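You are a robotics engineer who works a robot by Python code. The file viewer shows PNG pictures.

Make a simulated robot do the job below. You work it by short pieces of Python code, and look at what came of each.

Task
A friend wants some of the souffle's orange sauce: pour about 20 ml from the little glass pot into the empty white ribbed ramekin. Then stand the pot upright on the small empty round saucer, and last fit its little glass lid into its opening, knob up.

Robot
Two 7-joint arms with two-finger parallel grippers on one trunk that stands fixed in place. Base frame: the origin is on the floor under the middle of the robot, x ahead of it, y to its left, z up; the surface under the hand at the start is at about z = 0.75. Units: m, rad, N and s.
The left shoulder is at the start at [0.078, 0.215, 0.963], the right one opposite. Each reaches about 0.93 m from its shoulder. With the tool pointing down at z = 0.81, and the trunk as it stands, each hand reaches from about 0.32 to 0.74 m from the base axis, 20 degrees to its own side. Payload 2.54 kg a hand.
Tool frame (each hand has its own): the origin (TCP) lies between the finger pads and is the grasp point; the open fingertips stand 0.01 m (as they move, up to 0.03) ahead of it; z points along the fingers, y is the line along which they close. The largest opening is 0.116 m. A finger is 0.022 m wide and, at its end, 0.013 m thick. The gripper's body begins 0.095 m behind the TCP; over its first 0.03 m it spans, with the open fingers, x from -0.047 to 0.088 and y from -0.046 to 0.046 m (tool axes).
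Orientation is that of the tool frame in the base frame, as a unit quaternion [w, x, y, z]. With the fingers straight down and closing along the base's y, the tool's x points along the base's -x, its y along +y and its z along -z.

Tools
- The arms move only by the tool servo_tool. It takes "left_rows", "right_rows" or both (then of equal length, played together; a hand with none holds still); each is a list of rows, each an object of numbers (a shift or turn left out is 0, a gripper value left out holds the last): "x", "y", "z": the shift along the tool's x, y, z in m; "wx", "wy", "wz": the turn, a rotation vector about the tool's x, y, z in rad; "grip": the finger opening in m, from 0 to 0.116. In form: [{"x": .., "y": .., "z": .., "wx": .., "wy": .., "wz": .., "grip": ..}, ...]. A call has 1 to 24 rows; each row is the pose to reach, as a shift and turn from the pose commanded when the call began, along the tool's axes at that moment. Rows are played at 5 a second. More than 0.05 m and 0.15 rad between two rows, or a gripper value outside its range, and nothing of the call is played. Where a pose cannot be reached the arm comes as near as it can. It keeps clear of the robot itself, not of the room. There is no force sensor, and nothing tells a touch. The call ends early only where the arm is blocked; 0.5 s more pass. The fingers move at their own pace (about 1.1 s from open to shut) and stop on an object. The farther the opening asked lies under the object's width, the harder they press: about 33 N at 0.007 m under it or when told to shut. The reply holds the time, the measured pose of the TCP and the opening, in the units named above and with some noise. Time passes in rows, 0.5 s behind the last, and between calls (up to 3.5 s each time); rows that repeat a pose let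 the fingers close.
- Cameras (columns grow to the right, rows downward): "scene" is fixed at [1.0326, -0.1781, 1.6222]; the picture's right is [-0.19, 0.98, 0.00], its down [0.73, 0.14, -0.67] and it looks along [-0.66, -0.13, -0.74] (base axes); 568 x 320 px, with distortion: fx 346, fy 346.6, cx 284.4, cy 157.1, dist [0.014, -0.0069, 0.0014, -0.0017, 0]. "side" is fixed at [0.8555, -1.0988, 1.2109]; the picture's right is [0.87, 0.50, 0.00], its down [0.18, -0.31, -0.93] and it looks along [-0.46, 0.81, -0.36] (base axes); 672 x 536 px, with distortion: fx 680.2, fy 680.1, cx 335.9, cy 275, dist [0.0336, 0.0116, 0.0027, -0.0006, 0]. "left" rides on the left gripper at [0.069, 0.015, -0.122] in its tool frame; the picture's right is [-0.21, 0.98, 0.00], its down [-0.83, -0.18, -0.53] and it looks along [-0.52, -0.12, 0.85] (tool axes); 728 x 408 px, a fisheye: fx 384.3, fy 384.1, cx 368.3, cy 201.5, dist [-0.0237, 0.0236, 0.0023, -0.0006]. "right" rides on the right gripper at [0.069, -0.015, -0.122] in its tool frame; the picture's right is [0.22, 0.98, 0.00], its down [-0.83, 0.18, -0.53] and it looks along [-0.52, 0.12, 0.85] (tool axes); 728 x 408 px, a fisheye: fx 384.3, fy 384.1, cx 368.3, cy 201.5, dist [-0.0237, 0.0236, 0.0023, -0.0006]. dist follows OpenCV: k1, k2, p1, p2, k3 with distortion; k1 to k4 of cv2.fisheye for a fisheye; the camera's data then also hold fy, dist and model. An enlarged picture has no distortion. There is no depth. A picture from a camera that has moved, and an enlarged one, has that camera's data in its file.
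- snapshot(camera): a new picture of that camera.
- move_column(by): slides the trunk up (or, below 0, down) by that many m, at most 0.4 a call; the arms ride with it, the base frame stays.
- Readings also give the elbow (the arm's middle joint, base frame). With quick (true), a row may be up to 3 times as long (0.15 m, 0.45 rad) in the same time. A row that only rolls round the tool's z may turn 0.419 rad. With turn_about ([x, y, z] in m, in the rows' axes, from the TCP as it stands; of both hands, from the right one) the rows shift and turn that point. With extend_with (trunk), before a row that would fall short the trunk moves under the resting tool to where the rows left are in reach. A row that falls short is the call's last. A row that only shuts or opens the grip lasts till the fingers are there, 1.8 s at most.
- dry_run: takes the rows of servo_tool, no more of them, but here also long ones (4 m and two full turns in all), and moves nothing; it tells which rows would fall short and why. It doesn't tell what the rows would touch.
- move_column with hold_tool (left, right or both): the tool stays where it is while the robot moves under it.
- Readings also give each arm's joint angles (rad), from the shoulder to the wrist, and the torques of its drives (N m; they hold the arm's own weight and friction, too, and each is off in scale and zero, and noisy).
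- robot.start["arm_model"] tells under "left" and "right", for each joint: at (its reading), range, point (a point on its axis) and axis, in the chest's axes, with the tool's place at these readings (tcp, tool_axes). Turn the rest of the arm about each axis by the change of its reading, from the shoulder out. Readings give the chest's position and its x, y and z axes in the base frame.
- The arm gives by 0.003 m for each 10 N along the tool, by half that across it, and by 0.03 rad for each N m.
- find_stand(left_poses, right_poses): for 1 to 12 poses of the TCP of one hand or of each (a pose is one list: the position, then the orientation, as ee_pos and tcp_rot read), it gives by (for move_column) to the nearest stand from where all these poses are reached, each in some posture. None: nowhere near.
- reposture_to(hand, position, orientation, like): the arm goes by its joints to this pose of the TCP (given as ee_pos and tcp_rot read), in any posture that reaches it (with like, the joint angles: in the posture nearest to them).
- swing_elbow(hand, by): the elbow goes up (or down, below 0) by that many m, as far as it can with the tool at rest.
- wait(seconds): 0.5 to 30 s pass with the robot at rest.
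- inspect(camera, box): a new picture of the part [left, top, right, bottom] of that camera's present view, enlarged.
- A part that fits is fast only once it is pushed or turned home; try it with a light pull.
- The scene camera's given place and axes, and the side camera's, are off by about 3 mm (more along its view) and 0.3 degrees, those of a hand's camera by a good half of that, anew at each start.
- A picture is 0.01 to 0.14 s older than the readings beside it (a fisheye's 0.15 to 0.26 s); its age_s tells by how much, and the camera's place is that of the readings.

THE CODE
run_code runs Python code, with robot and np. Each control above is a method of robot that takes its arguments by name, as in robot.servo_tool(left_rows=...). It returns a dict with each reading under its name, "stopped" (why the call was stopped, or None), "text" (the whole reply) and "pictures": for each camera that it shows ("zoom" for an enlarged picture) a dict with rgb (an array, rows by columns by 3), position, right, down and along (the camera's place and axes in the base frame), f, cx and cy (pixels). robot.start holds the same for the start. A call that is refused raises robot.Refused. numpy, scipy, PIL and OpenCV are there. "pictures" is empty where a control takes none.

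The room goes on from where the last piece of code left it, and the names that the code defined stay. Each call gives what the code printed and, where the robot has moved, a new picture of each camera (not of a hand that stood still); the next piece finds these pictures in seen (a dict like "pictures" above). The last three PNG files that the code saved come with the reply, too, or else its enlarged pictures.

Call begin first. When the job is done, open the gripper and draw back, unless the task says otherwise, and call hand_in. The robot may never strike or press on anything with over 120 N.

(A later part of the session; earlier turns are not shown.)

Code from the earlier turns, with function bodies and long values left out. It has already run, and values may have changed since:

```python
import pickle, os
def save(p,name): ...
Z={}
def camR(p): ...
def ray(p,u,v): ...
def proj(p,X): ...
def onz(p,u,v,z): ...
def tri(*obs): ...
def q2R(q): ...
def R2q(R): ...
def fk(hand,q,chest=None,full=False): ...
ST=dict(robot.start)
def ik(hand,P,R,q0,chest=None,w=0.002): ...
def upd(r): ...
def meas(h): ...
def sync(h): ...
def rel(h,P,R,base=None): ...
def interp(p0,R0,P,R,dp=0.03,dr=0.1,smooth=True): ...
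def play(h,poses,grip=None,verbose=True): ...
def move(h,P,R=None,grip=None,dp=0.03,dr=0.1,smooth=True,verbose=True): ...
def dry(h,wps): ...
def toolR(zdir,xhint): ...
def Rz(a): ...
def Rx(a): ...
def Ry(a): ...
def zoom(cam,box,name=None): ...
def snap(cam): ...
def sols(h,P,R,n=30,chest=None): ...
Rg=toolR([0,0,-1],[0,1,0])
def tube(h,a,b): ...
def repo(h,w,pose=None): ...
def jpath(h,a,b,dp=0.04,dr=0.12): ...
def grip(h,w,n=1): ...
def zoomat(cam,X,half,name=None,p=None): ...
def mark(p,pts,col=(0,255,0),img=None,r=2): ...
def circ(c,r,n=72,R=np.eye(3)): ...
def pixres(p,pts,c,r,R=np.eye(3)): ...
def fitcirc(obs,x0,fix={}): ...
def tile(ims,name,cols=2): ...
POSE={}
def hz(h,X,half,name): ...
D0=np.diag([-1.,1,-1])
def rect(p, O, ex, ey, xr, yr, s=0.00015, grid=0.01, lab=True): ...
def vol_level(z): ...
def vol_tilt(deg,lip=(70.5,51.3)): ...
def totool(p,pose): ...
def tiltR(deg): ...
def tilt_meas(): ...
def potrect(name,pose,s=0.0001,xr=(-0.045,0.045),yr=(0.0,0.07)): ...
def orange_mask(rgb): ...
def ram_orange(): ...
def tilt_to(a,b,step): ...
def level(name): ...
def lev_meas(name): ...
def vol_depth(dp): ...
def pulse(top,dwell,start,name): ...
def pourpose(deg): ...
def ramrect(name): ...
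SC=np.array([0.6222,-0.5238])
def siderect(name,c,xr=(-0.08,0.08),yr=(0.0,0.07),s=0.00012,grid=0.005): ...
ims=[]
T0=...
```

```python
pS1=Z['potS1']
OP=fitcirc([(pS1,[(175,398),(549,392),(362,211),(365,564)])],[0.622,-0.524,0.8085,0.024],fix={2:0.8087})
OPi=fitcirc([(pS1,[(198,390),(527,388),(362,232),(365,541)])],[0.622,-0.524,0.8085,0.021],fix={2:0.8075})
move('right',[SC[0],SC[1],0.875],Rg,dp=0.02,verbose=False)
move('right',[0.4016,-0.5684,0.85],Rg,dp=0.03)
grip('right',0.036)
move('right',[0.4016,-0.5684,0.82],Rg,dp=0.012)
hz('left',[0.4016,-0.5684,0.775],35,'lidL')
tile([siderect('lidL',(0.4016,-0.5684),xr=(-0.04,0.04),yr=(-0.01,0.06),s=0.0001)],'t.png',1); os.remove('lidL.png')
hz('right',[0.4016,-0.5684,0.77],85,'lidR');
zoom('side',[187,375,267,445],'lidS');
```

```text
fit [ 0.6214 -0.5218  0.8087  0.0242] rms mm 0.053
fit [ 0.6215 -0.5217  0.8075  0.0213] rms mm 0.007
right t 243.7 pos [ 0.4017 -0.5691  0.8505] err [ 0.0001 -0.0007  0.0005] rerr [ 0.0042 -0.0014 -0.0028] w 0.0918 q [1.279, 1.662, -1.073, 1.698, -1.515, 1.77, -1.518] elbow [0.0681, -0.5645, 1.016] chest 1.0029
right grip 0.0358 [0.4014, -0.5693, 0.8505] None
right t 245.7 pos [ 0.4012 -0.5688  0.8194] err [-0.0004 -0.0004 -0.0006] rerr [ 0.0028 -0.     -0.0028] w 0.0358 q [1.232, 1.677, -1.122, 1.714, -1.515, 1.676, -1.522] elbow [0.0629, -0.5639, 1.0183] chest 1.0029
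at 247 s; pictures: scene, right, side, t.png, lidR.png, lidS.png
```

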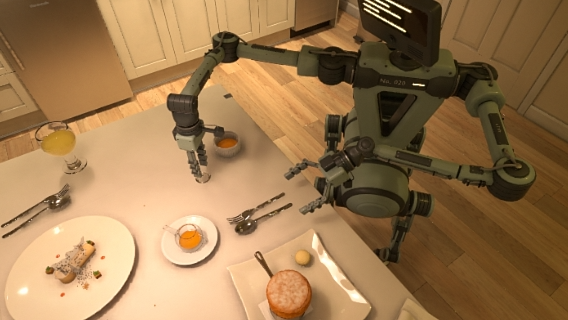

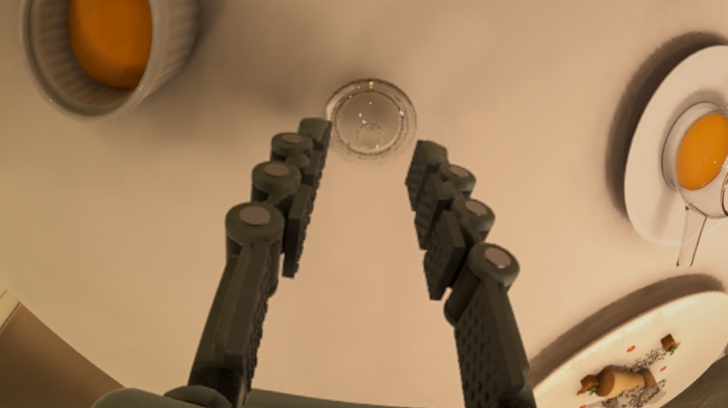

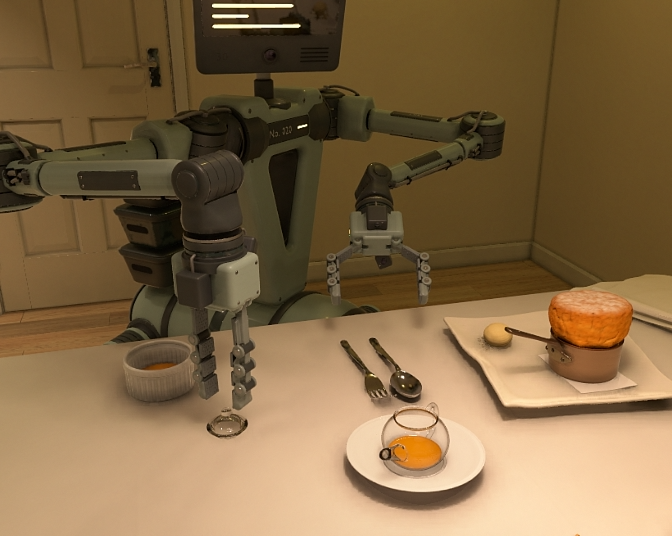

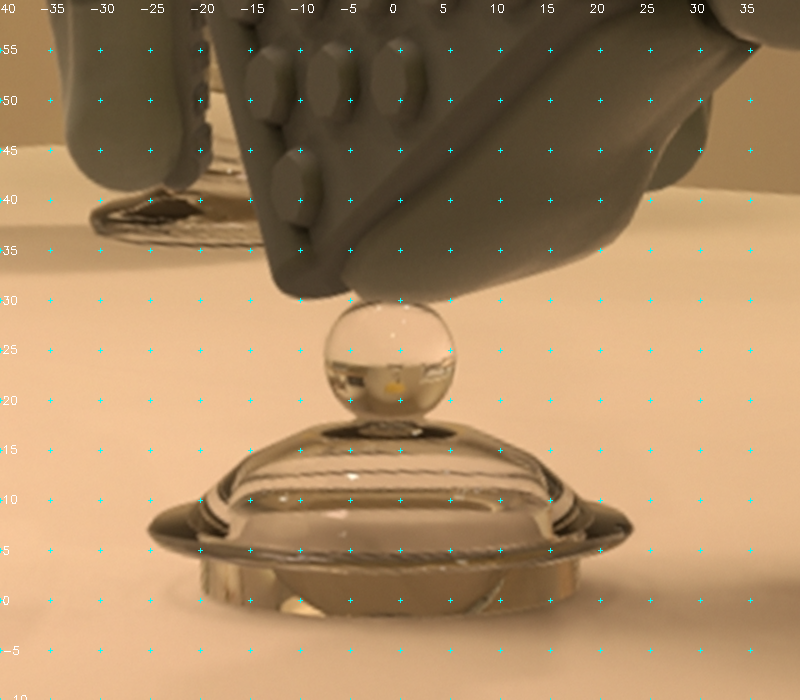

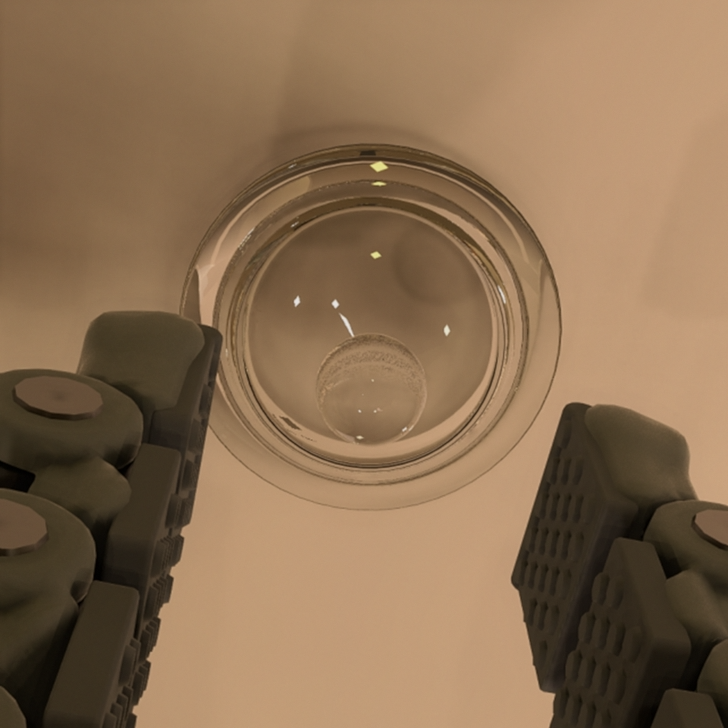

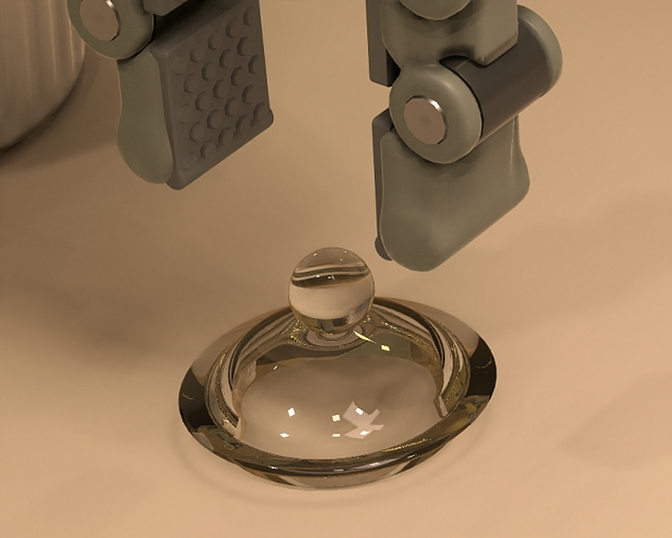

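```python
print(onz(Z['lidR'],371,389,0.7727),meas('right')[0])
move('left',[0.425,-0.272,0.820],Rz(-71)@Ry(-60)@D0,verbose=False)
grip('right',0.026)
move('right',[0.4014,-0.5680,0.7968],Rg,dp=0.006)
hz('left',[0.4016,-0.5684,0.775],35,'lidL')
tile([siderect('lidL',(0.4016,-0.5684),xr=(-0.04,0.04),yr=(-0.01,0.06),s=0.0001)],'t.png',1); os.remove('lidL.png')
hz('right',[0.4016,-0.5684,0.77],85,'lidR');
zoom('side',[187,375,267,445],'lidS');
```

```text
[ 0.4019 -0.5677  0.7727] [ 0.4012 -0.5689  0.8198]
right grip 0.0261 [0.4012, -0.5689, 0.8197] None
right t 250.2 pos [ 0.4004 -0.5678  0.798 ] err [-0.001   0.0002  0.0012] rerr [ 0.0042 -0.0014 -0.0028] w 0.0261 q [1.197, 1.684, -1.157, 1.721, -1.52, 1.606, -1.522] elbow [0.0596, -0.5633, 1.0172] chest 1.0029
at 251 s; pictures: scene, right, left, side, t.png, lidR.png, lidS.png
```

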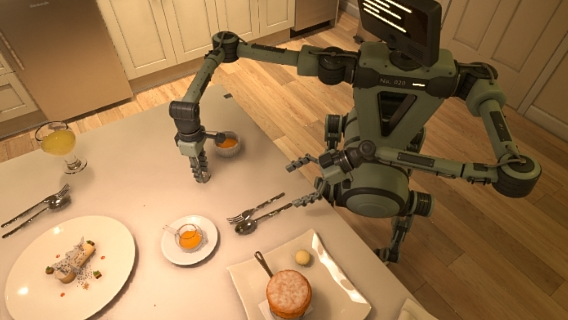

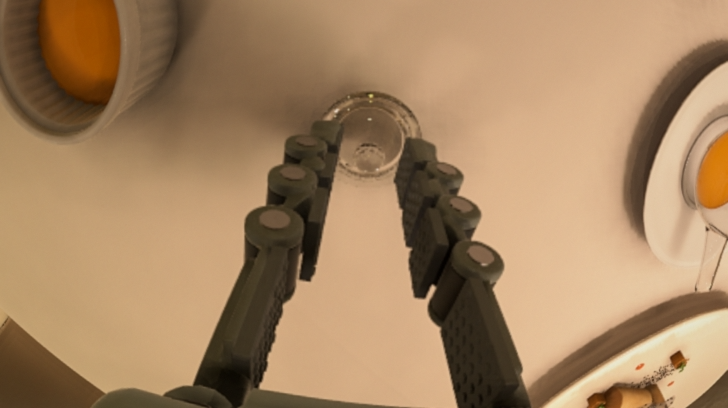

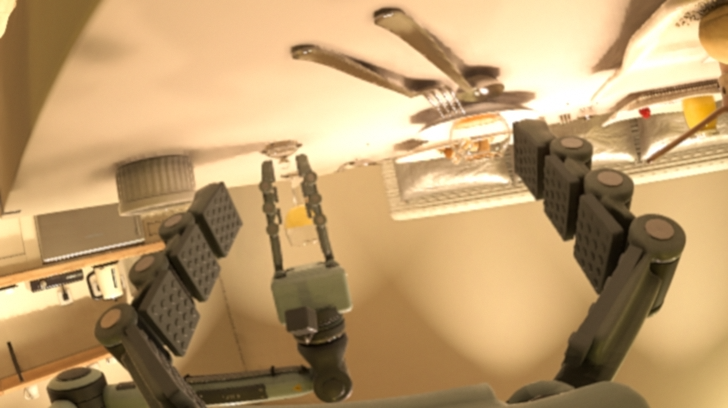

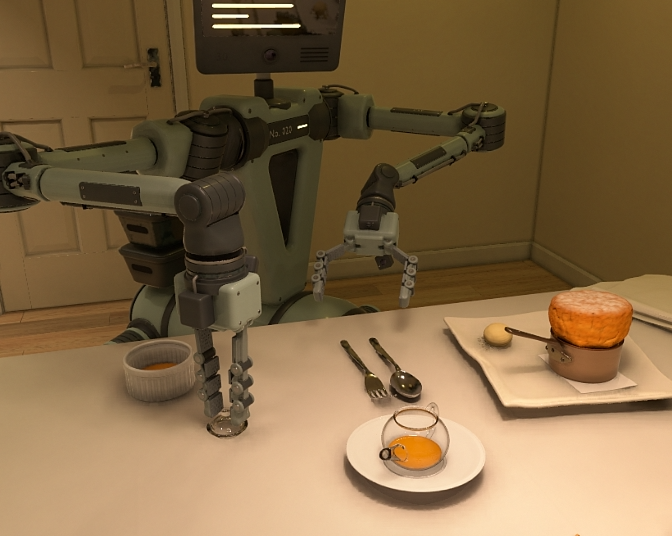

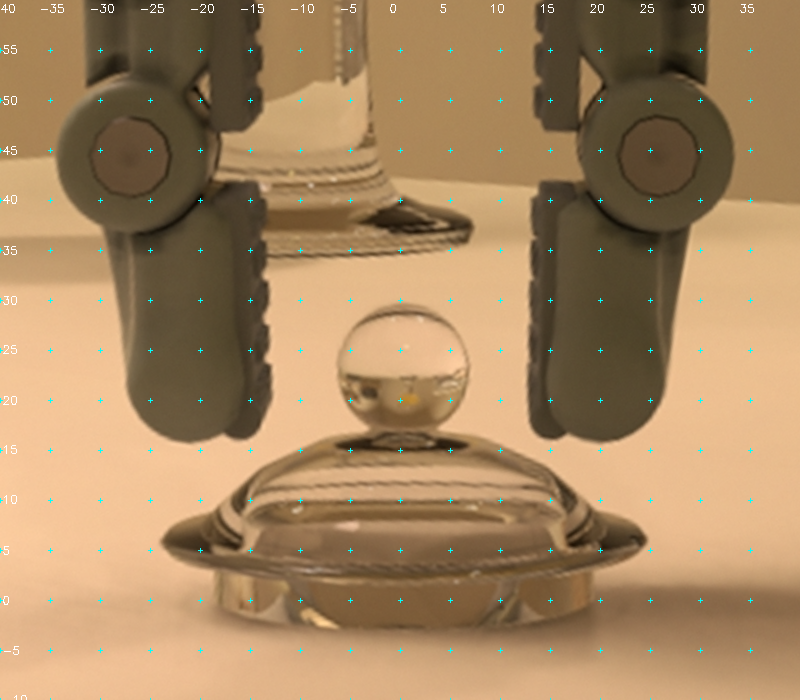

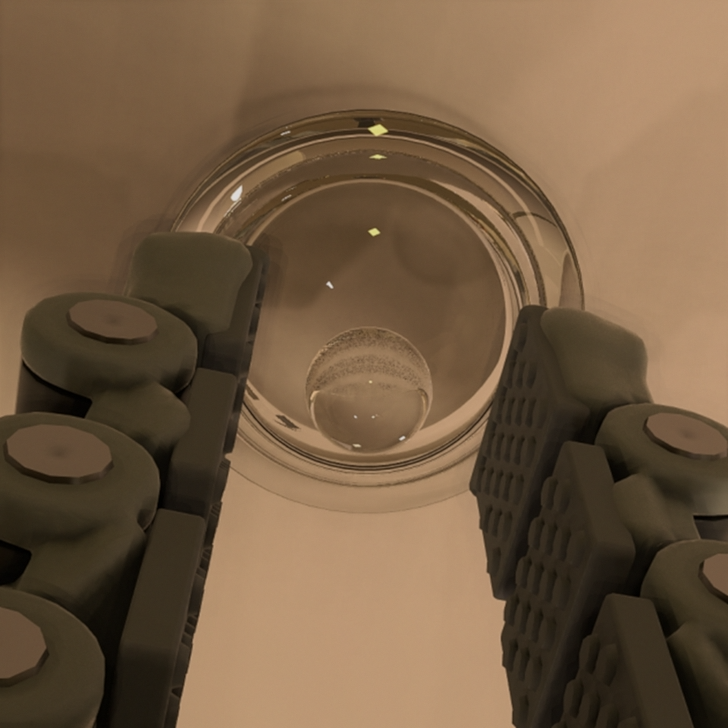

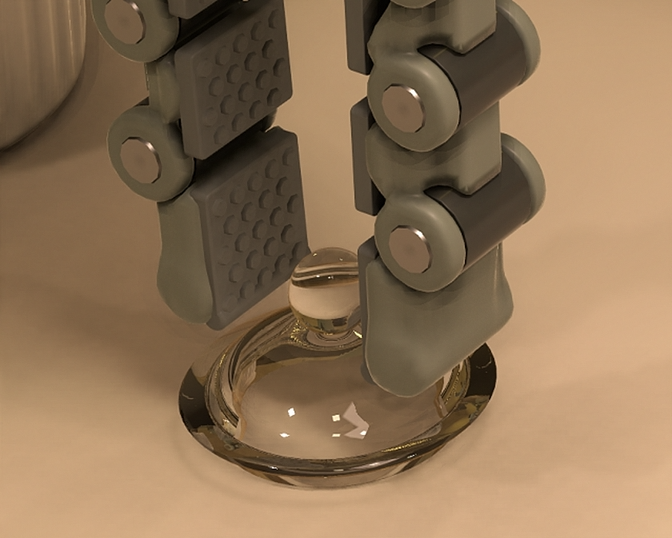

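```python
grip('right',0.016); grip('right',0.005)
upd(robot.wait(seconds=0.5)); GL=meas('right'); print(GL[0],ST['right_gripper_width'])
hz('left',[0.4016,-0.5684,0.775],35,'lidL'); a=siderect('lidL',(0.4016,-0.5684),xr=(-0.04,0.04),yr=(-0.01,0.06),s=0.0001)
move('right',[0.4014,-0.5680,0.812],Rg,dp=0.004)
hz('left',[0.4016,-0.5684,0.775],35,'lidL'); b=siderect('lidL',(0.4016,-0.5684),xr=(-0.04,0.04),yr=(-0.01,0.06),s=0.0001)
tile([a,b],'t.png'); os.remove('lidL.png')
hz('right',meas('right')[0]+[0,0,-0.03],85,'lidR');
zoom('side',[187,375,267,445],'lidS');
```

```text
right grip 0.0161 [0.4003, -0.5677, 0.7978] None
right grip 0.0133 [0.4002, -0.5678, 0.7978] None
[ 0.4003 -0.5677  0.7978] 0.0133
right t 255.4 pos [ 0.4015 -0.5684  0.8122] err [ 0.0001 -0.0004  0.0002] rerr [ 0.0028 -0.     -0.0028] w 0.0133 q [1.211, 1.681, -1.127, 1.717, -1.515, 1.649, -1.52] elbow [0.0615, -0.567, 1.0187] chest 1.0028
at 256 s; pictures: scene, right, side, t.png, lidR.png, lidS.png
```

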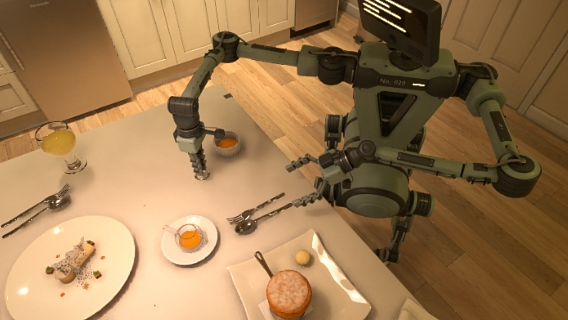

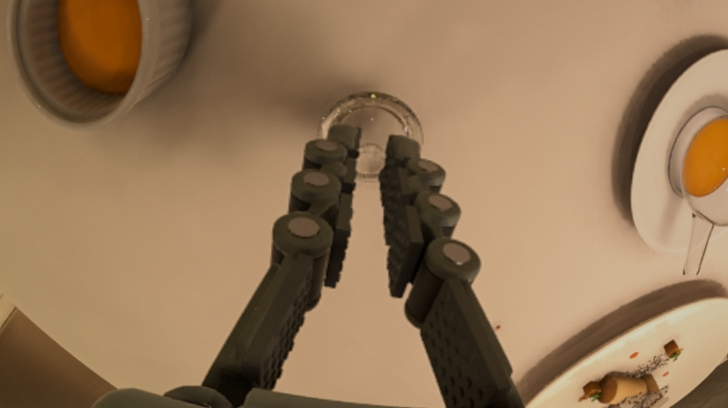

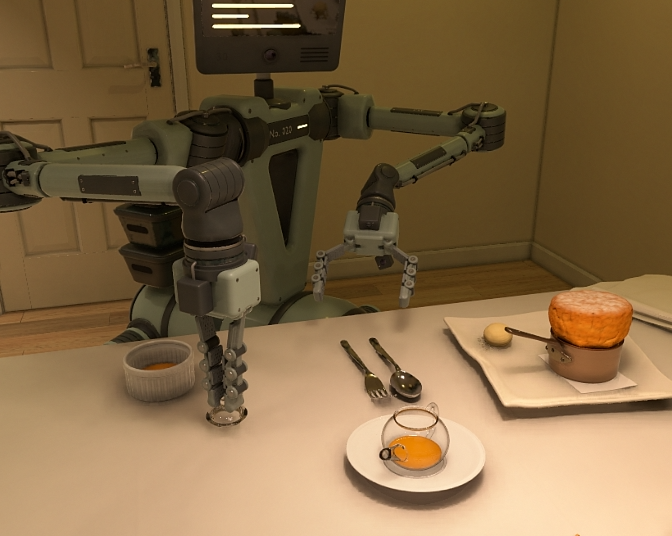

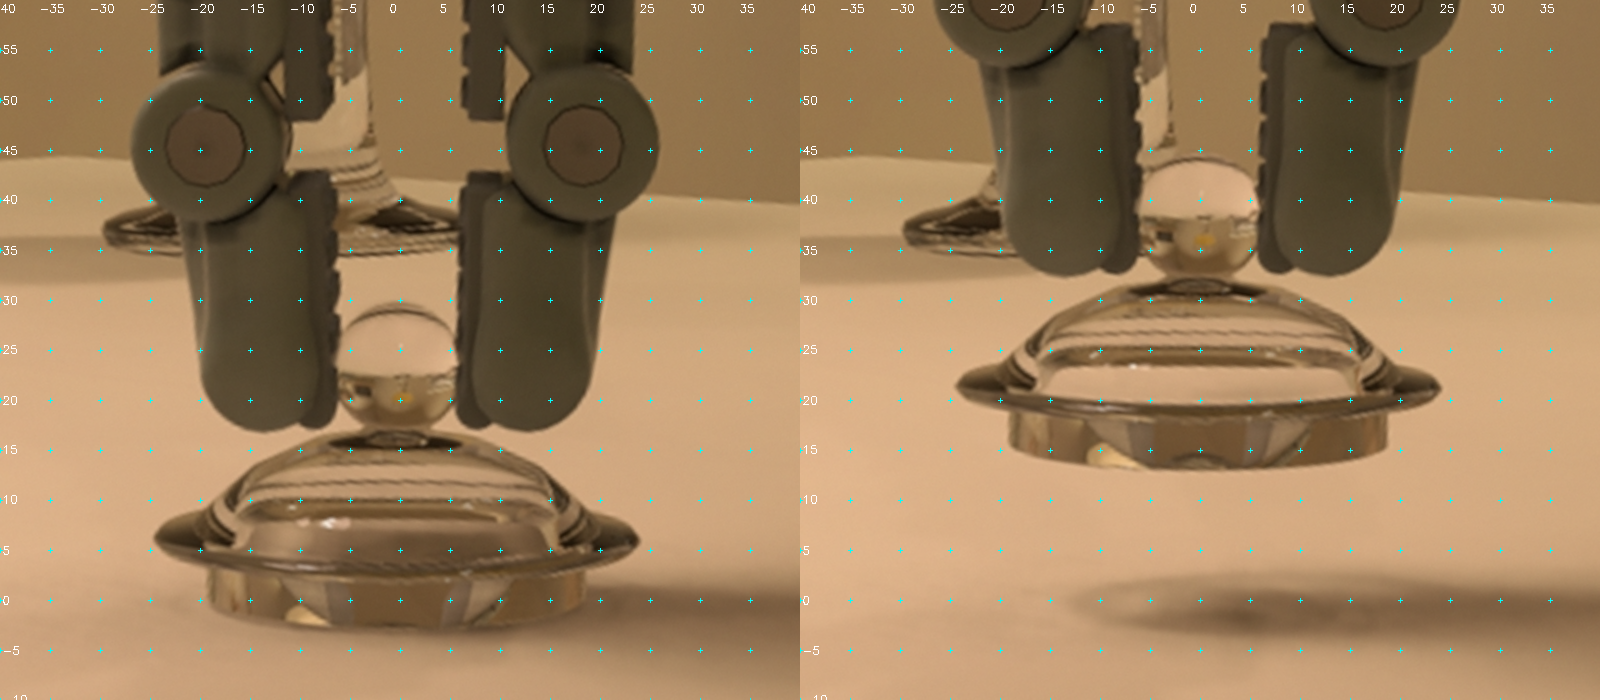

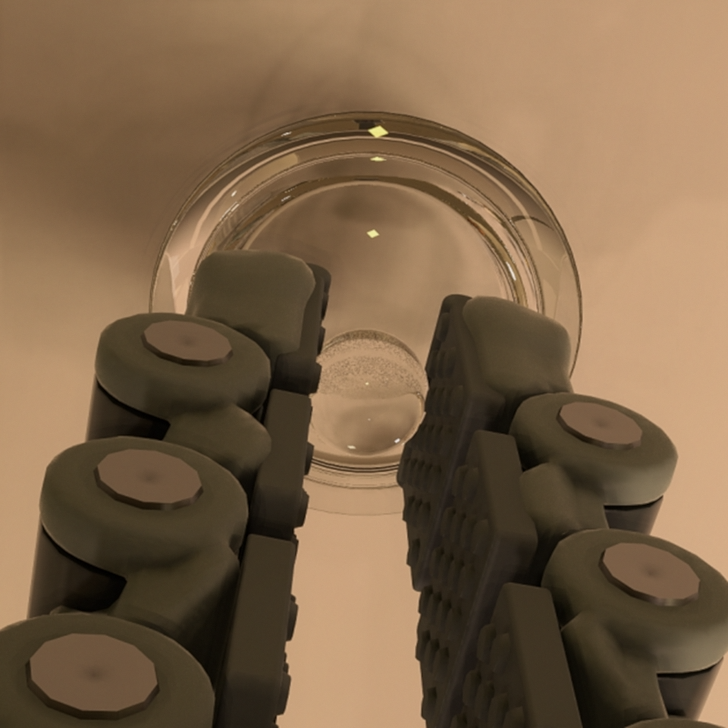

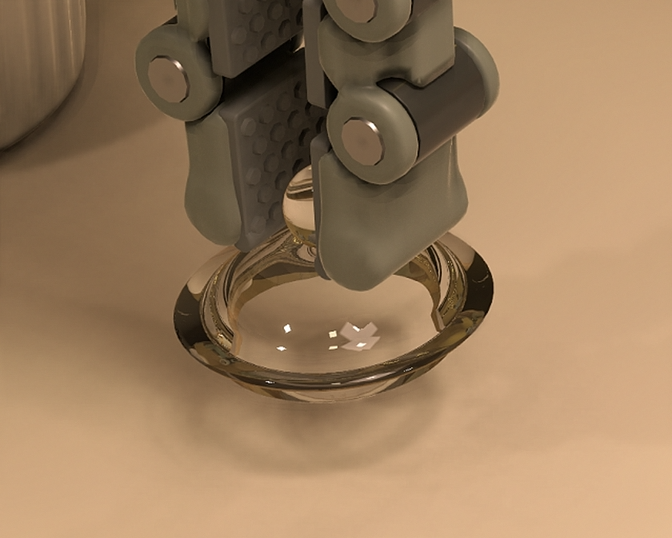

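```python
pL=totool(Z['lidR'],POSE['lidR'][1:])
LT=fitcirc([(pL,[(150,310),(582,315),(368,112),(360,515),(215,165),(520,168)])],[0,0,0.0418,0.0243],fix={2:0.0418})
off=Rg@np.array([LT[0],LT[1],0]); TG=np.array([OP[0],OP[1],0])-off; print(off,TG)
move('right',[0.4014,-0.5680,0.885],Rg,dp=0.02,verbose=False)
move('right',[TG[0],TG[1],0.885],Rg,dp=0.025,verbose=False)
move('left',[0.45,-0.26,0.816],Rz(-60)@Ry(-60)@D0,verbose=False)
move('right',[TG[0],TG[1],0.864],Rg,dp=0.006)
def lidcheck():
    hz('left',[OP[0],OP[1],0.812],35,'ckL'); os.remove('ckL.png')
    a=siderect('ckL',OP,xr=(-0.04,0.04),yr=(0.035,0.095),s=0.0001)
    zoomat('side',[OP[0],OP[1],0.812],(45,36),'ckS'); os.remove('ckS.png')
    b=siderect('ckS',OP,xr=(-0.04,0.04),yr=(0.035,0.095),s=0.0001)
    zoomat('scene',[OP[0],OP[1],0.812],(28,16),'ckC'); os.remove('ckC.png')
    c=siderect('ckC',OP,xr=(-0.04,0.04),yr=(0.02,0.1),s=0.0001)
    d=hz('right',[OP[0],OP[1],0.812],75,'ckR')['rgb']; os.remove('ckR.png')
    tile([a,b,c,d],'t.png')
lidcheck()
```

```text
fit [ 0.0009 -0.0002  0.0418  0.0245] rms mm 0.152
[-0.0002  0.0009  0.    ] [ 0.6216 -0.5227  0.    ]
right t 263.7 pos [ 0.6202 -0.5232  0.8648] err [-0.0014 -0.0005  0.0008] rerr [-0.0028 -0.0028 -0.0014] w 0.0133 q [1.501, 0.942, -1.087, 0.953, -1.864, 1.888, -1.616] elbow [0.301, -0.4903, 0.9972] chest 1.0027
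at 265 s; pictures: scene, right, left, side, t.png
```

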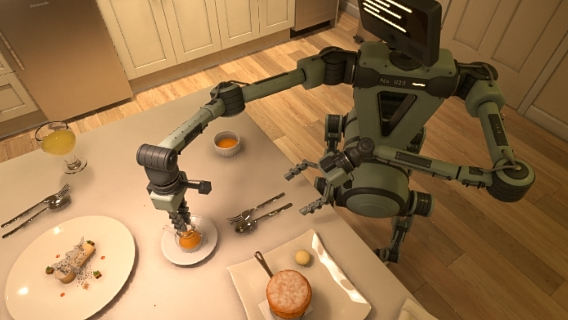

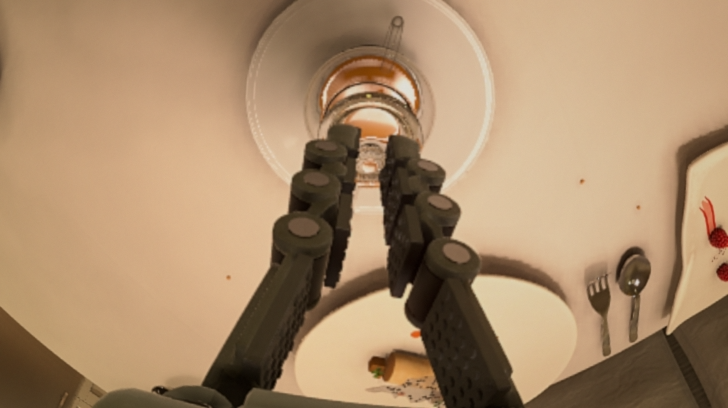

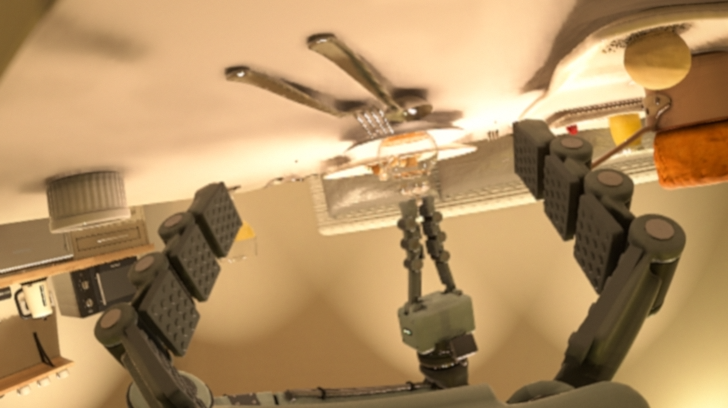

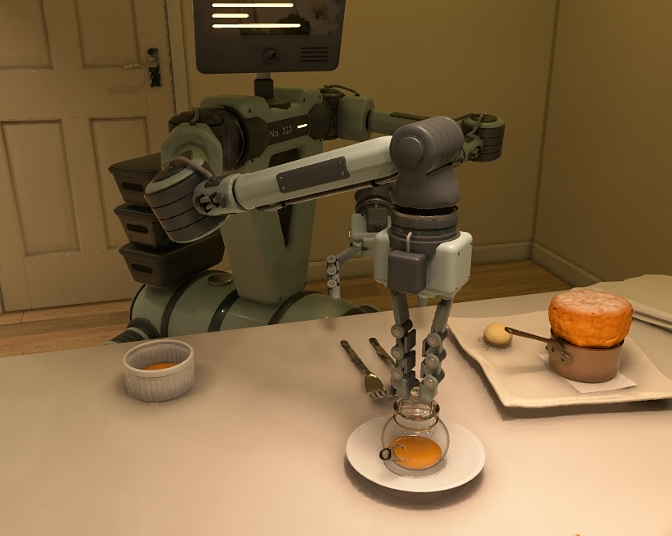

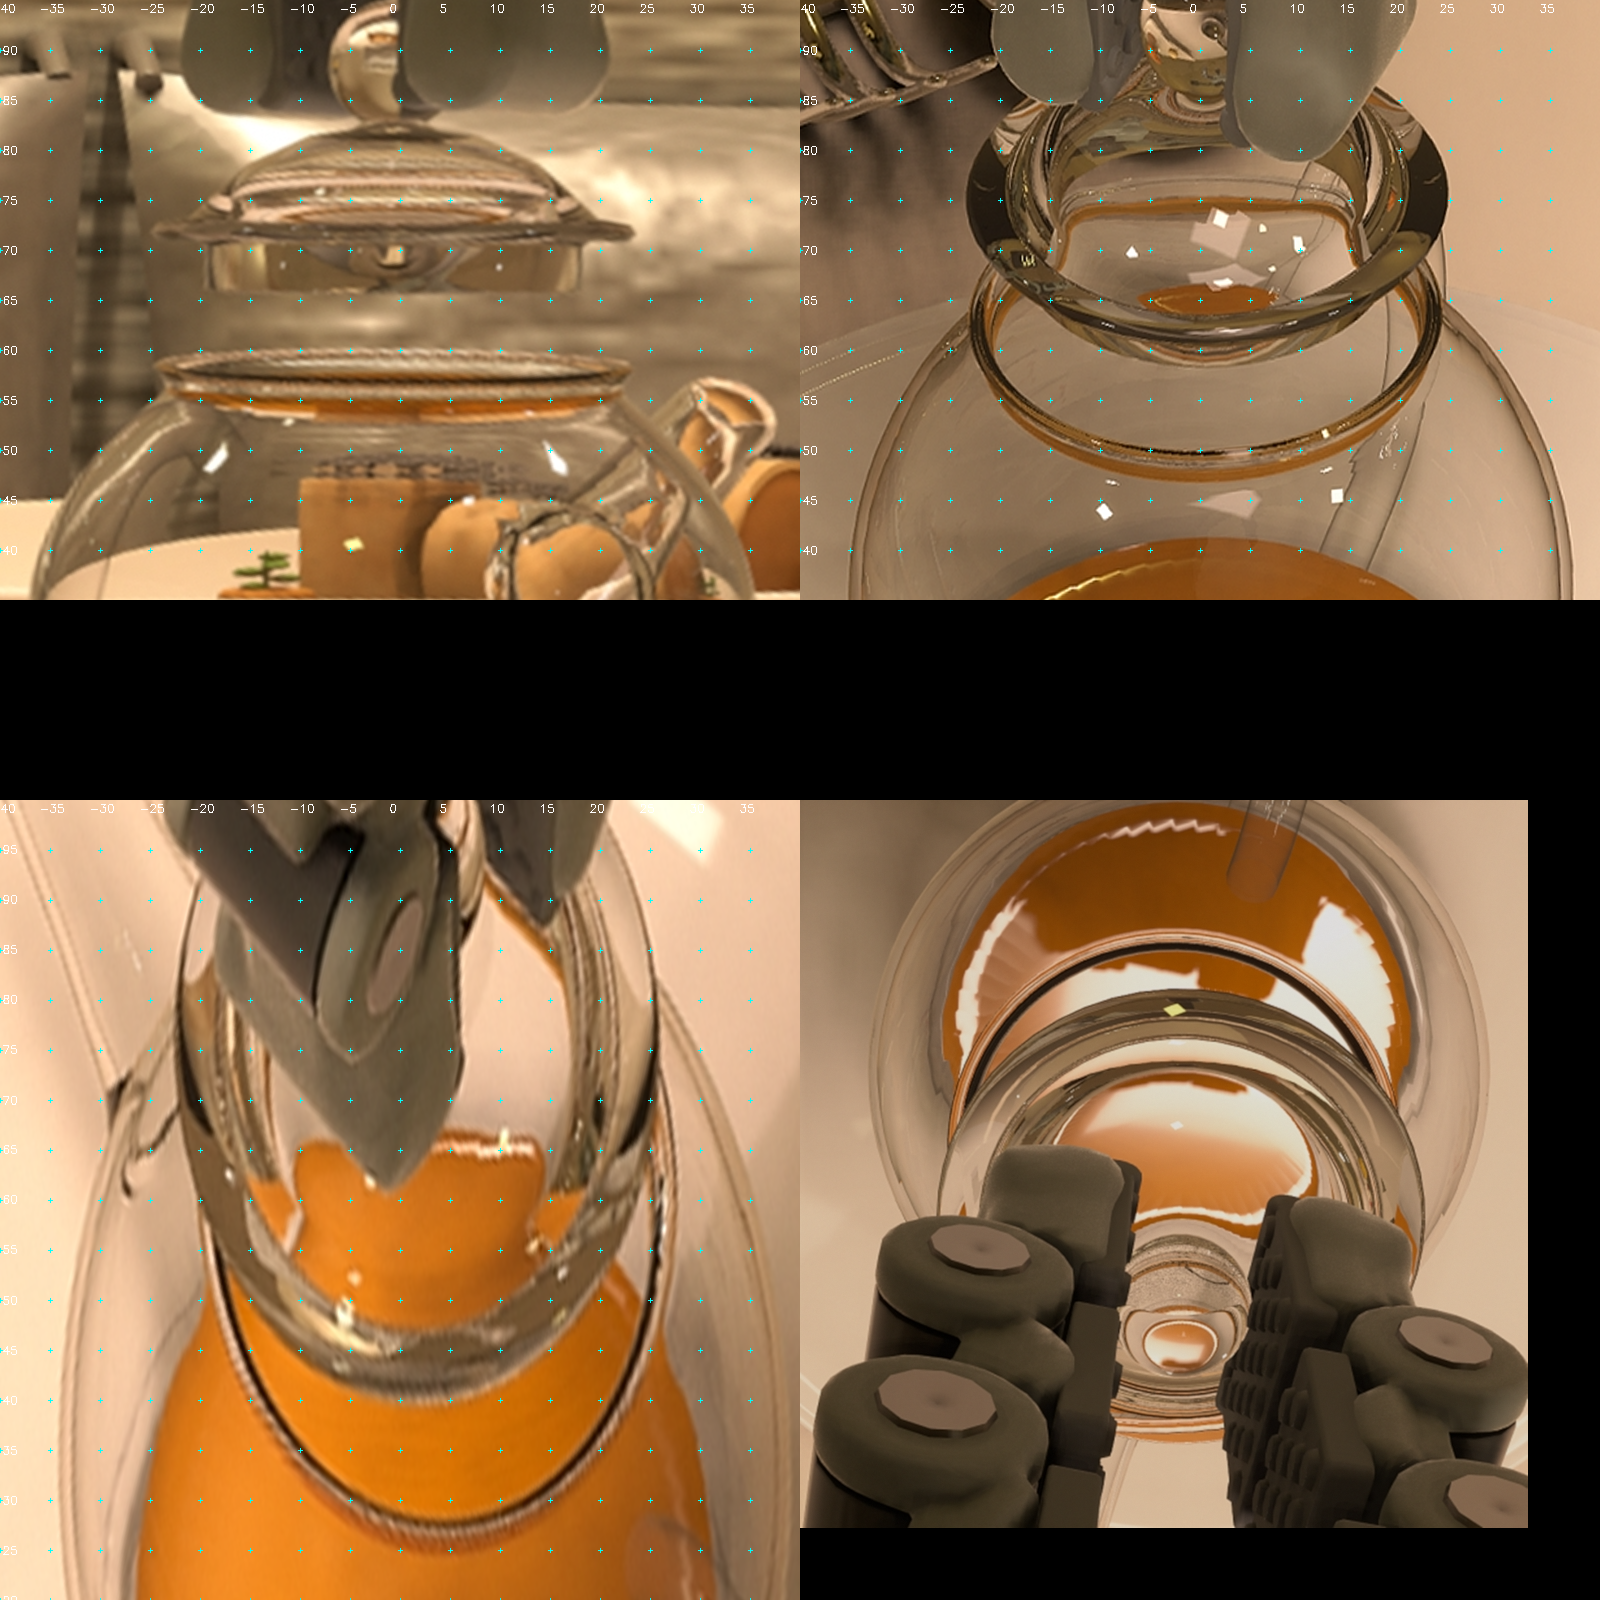

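```python
move('right',[0.620,-0.5212,0.859],Rg,dp=0.002)
lidcheck()
```

```text
right t 265.8 pos [ 0.6196 -0.5208  0.8596] err [-0.0004  0.0004  0.0006] rerr [-0.0028 -0.0028 -0.0014] w 0.0133 q [1.485, 0.955, -1.086, 0.976, -1.857, 1.881, -1.604] elbow [0.2963, -0.4879, 0.9948] chest 1.0027
at 267 s; pictures: scene, right, side, t.png
```

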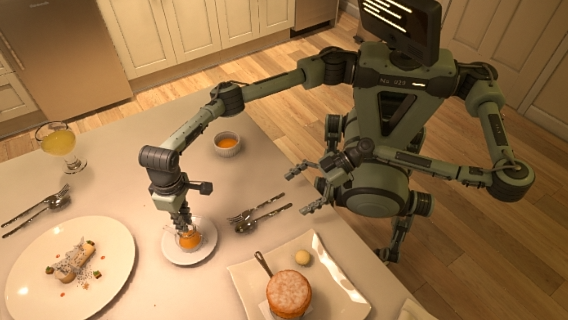

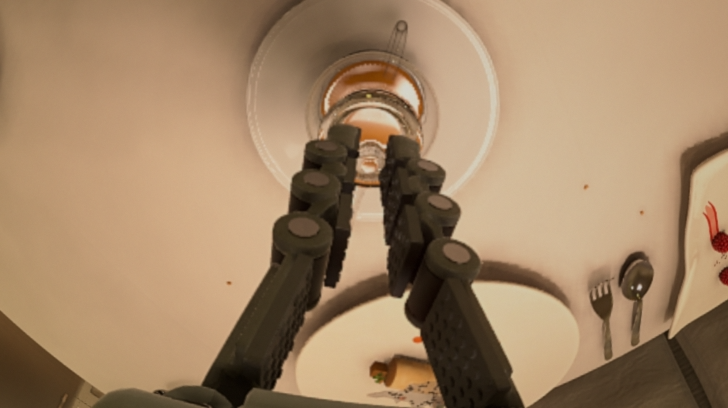

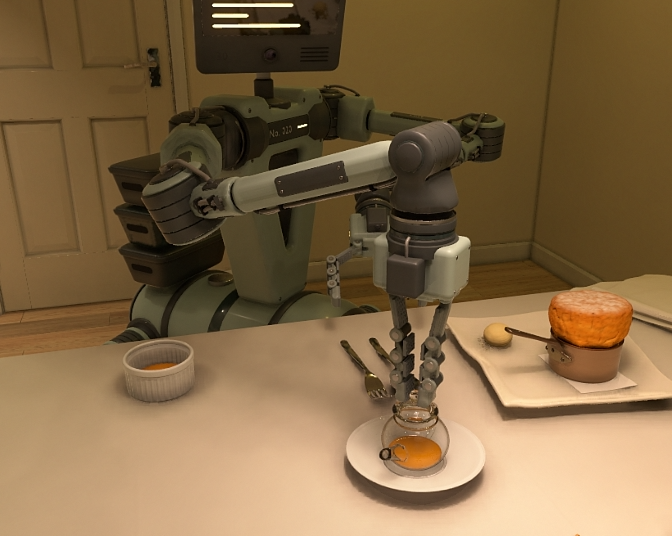

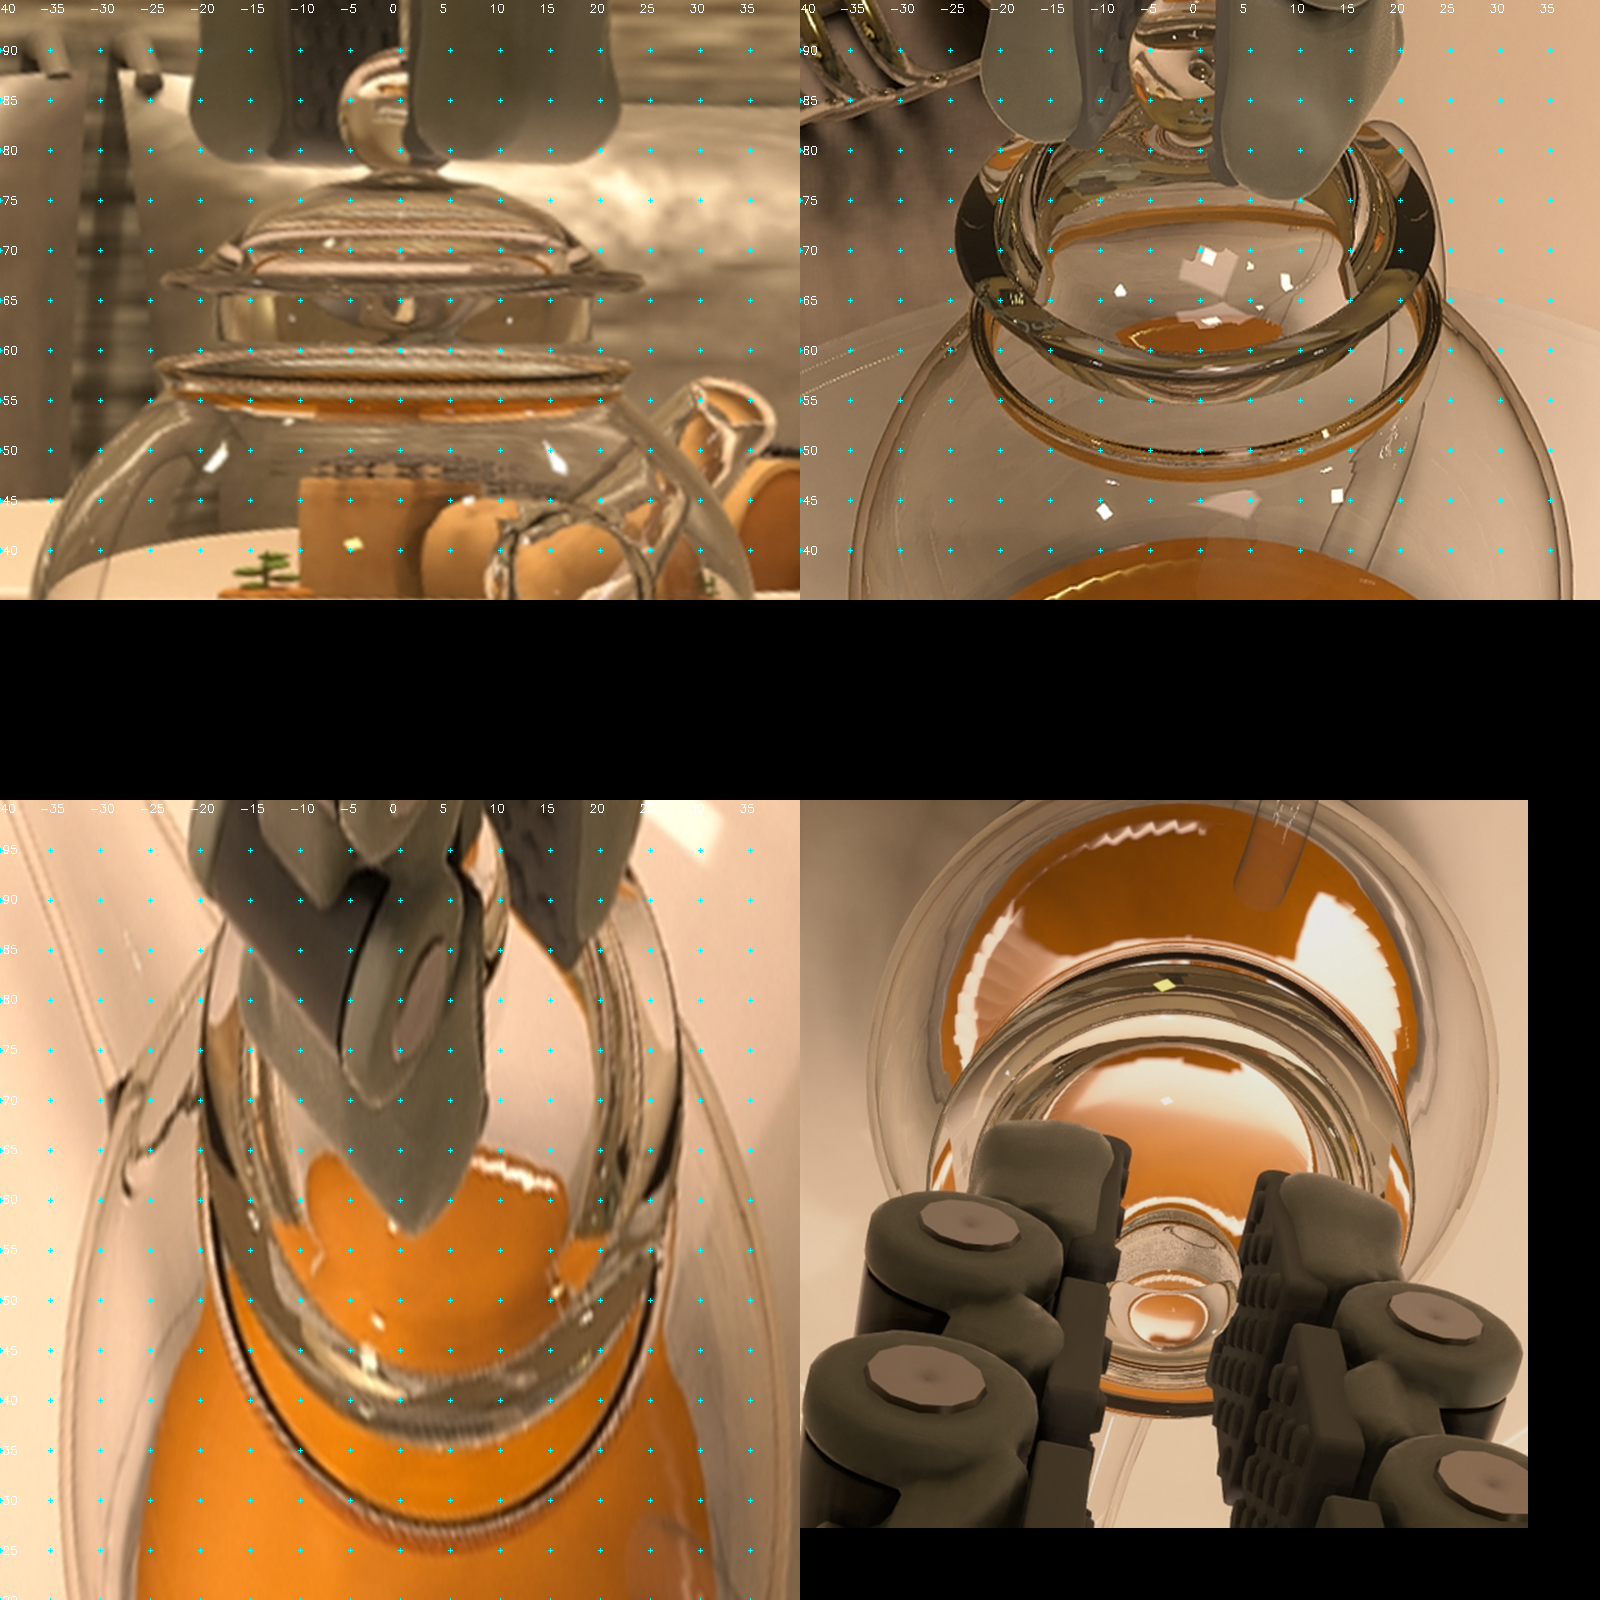

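```python
move('right',[0.6209,-0.5212,0.8575],Rg,dp=0.002)
move('right',[0.6209,-0.5212,0.8538],Rg,dp=0.0015); print(ST['right_joint torques'])
lidcheck()
```

```text
right t 267.6 pos [ 0.6208 -0.5211  0.8569] err [-0.0001  0.0001 -0.0006] rerr [-0.0028 -0.0028 -0.0014] w 0.0133 q [1.484, 0.951, -1.086, 0.972, -1.859, 1.878, -1.606] elbow [0.2962, -0.4894, 0.9915] chest 1.0027
right t 268.7 pos [ 0.6199 -0.5218  0.8544] err [-0.001  -0.0006  0.0006] rerr [-0.0028 -0.0028 -0.0014] w 0.0133 q [1.477, 0.953, -1.086, 0.976, -1.857, 1.873, -1.604] elbow [0.2936, -0.4901, 0.9917] chest 1.0027
[16.18, 2.13, 5.34, 2.48, -0.27, -0.37, 0.01]
at 270 s; pictures: scene, right, side, t.png
```

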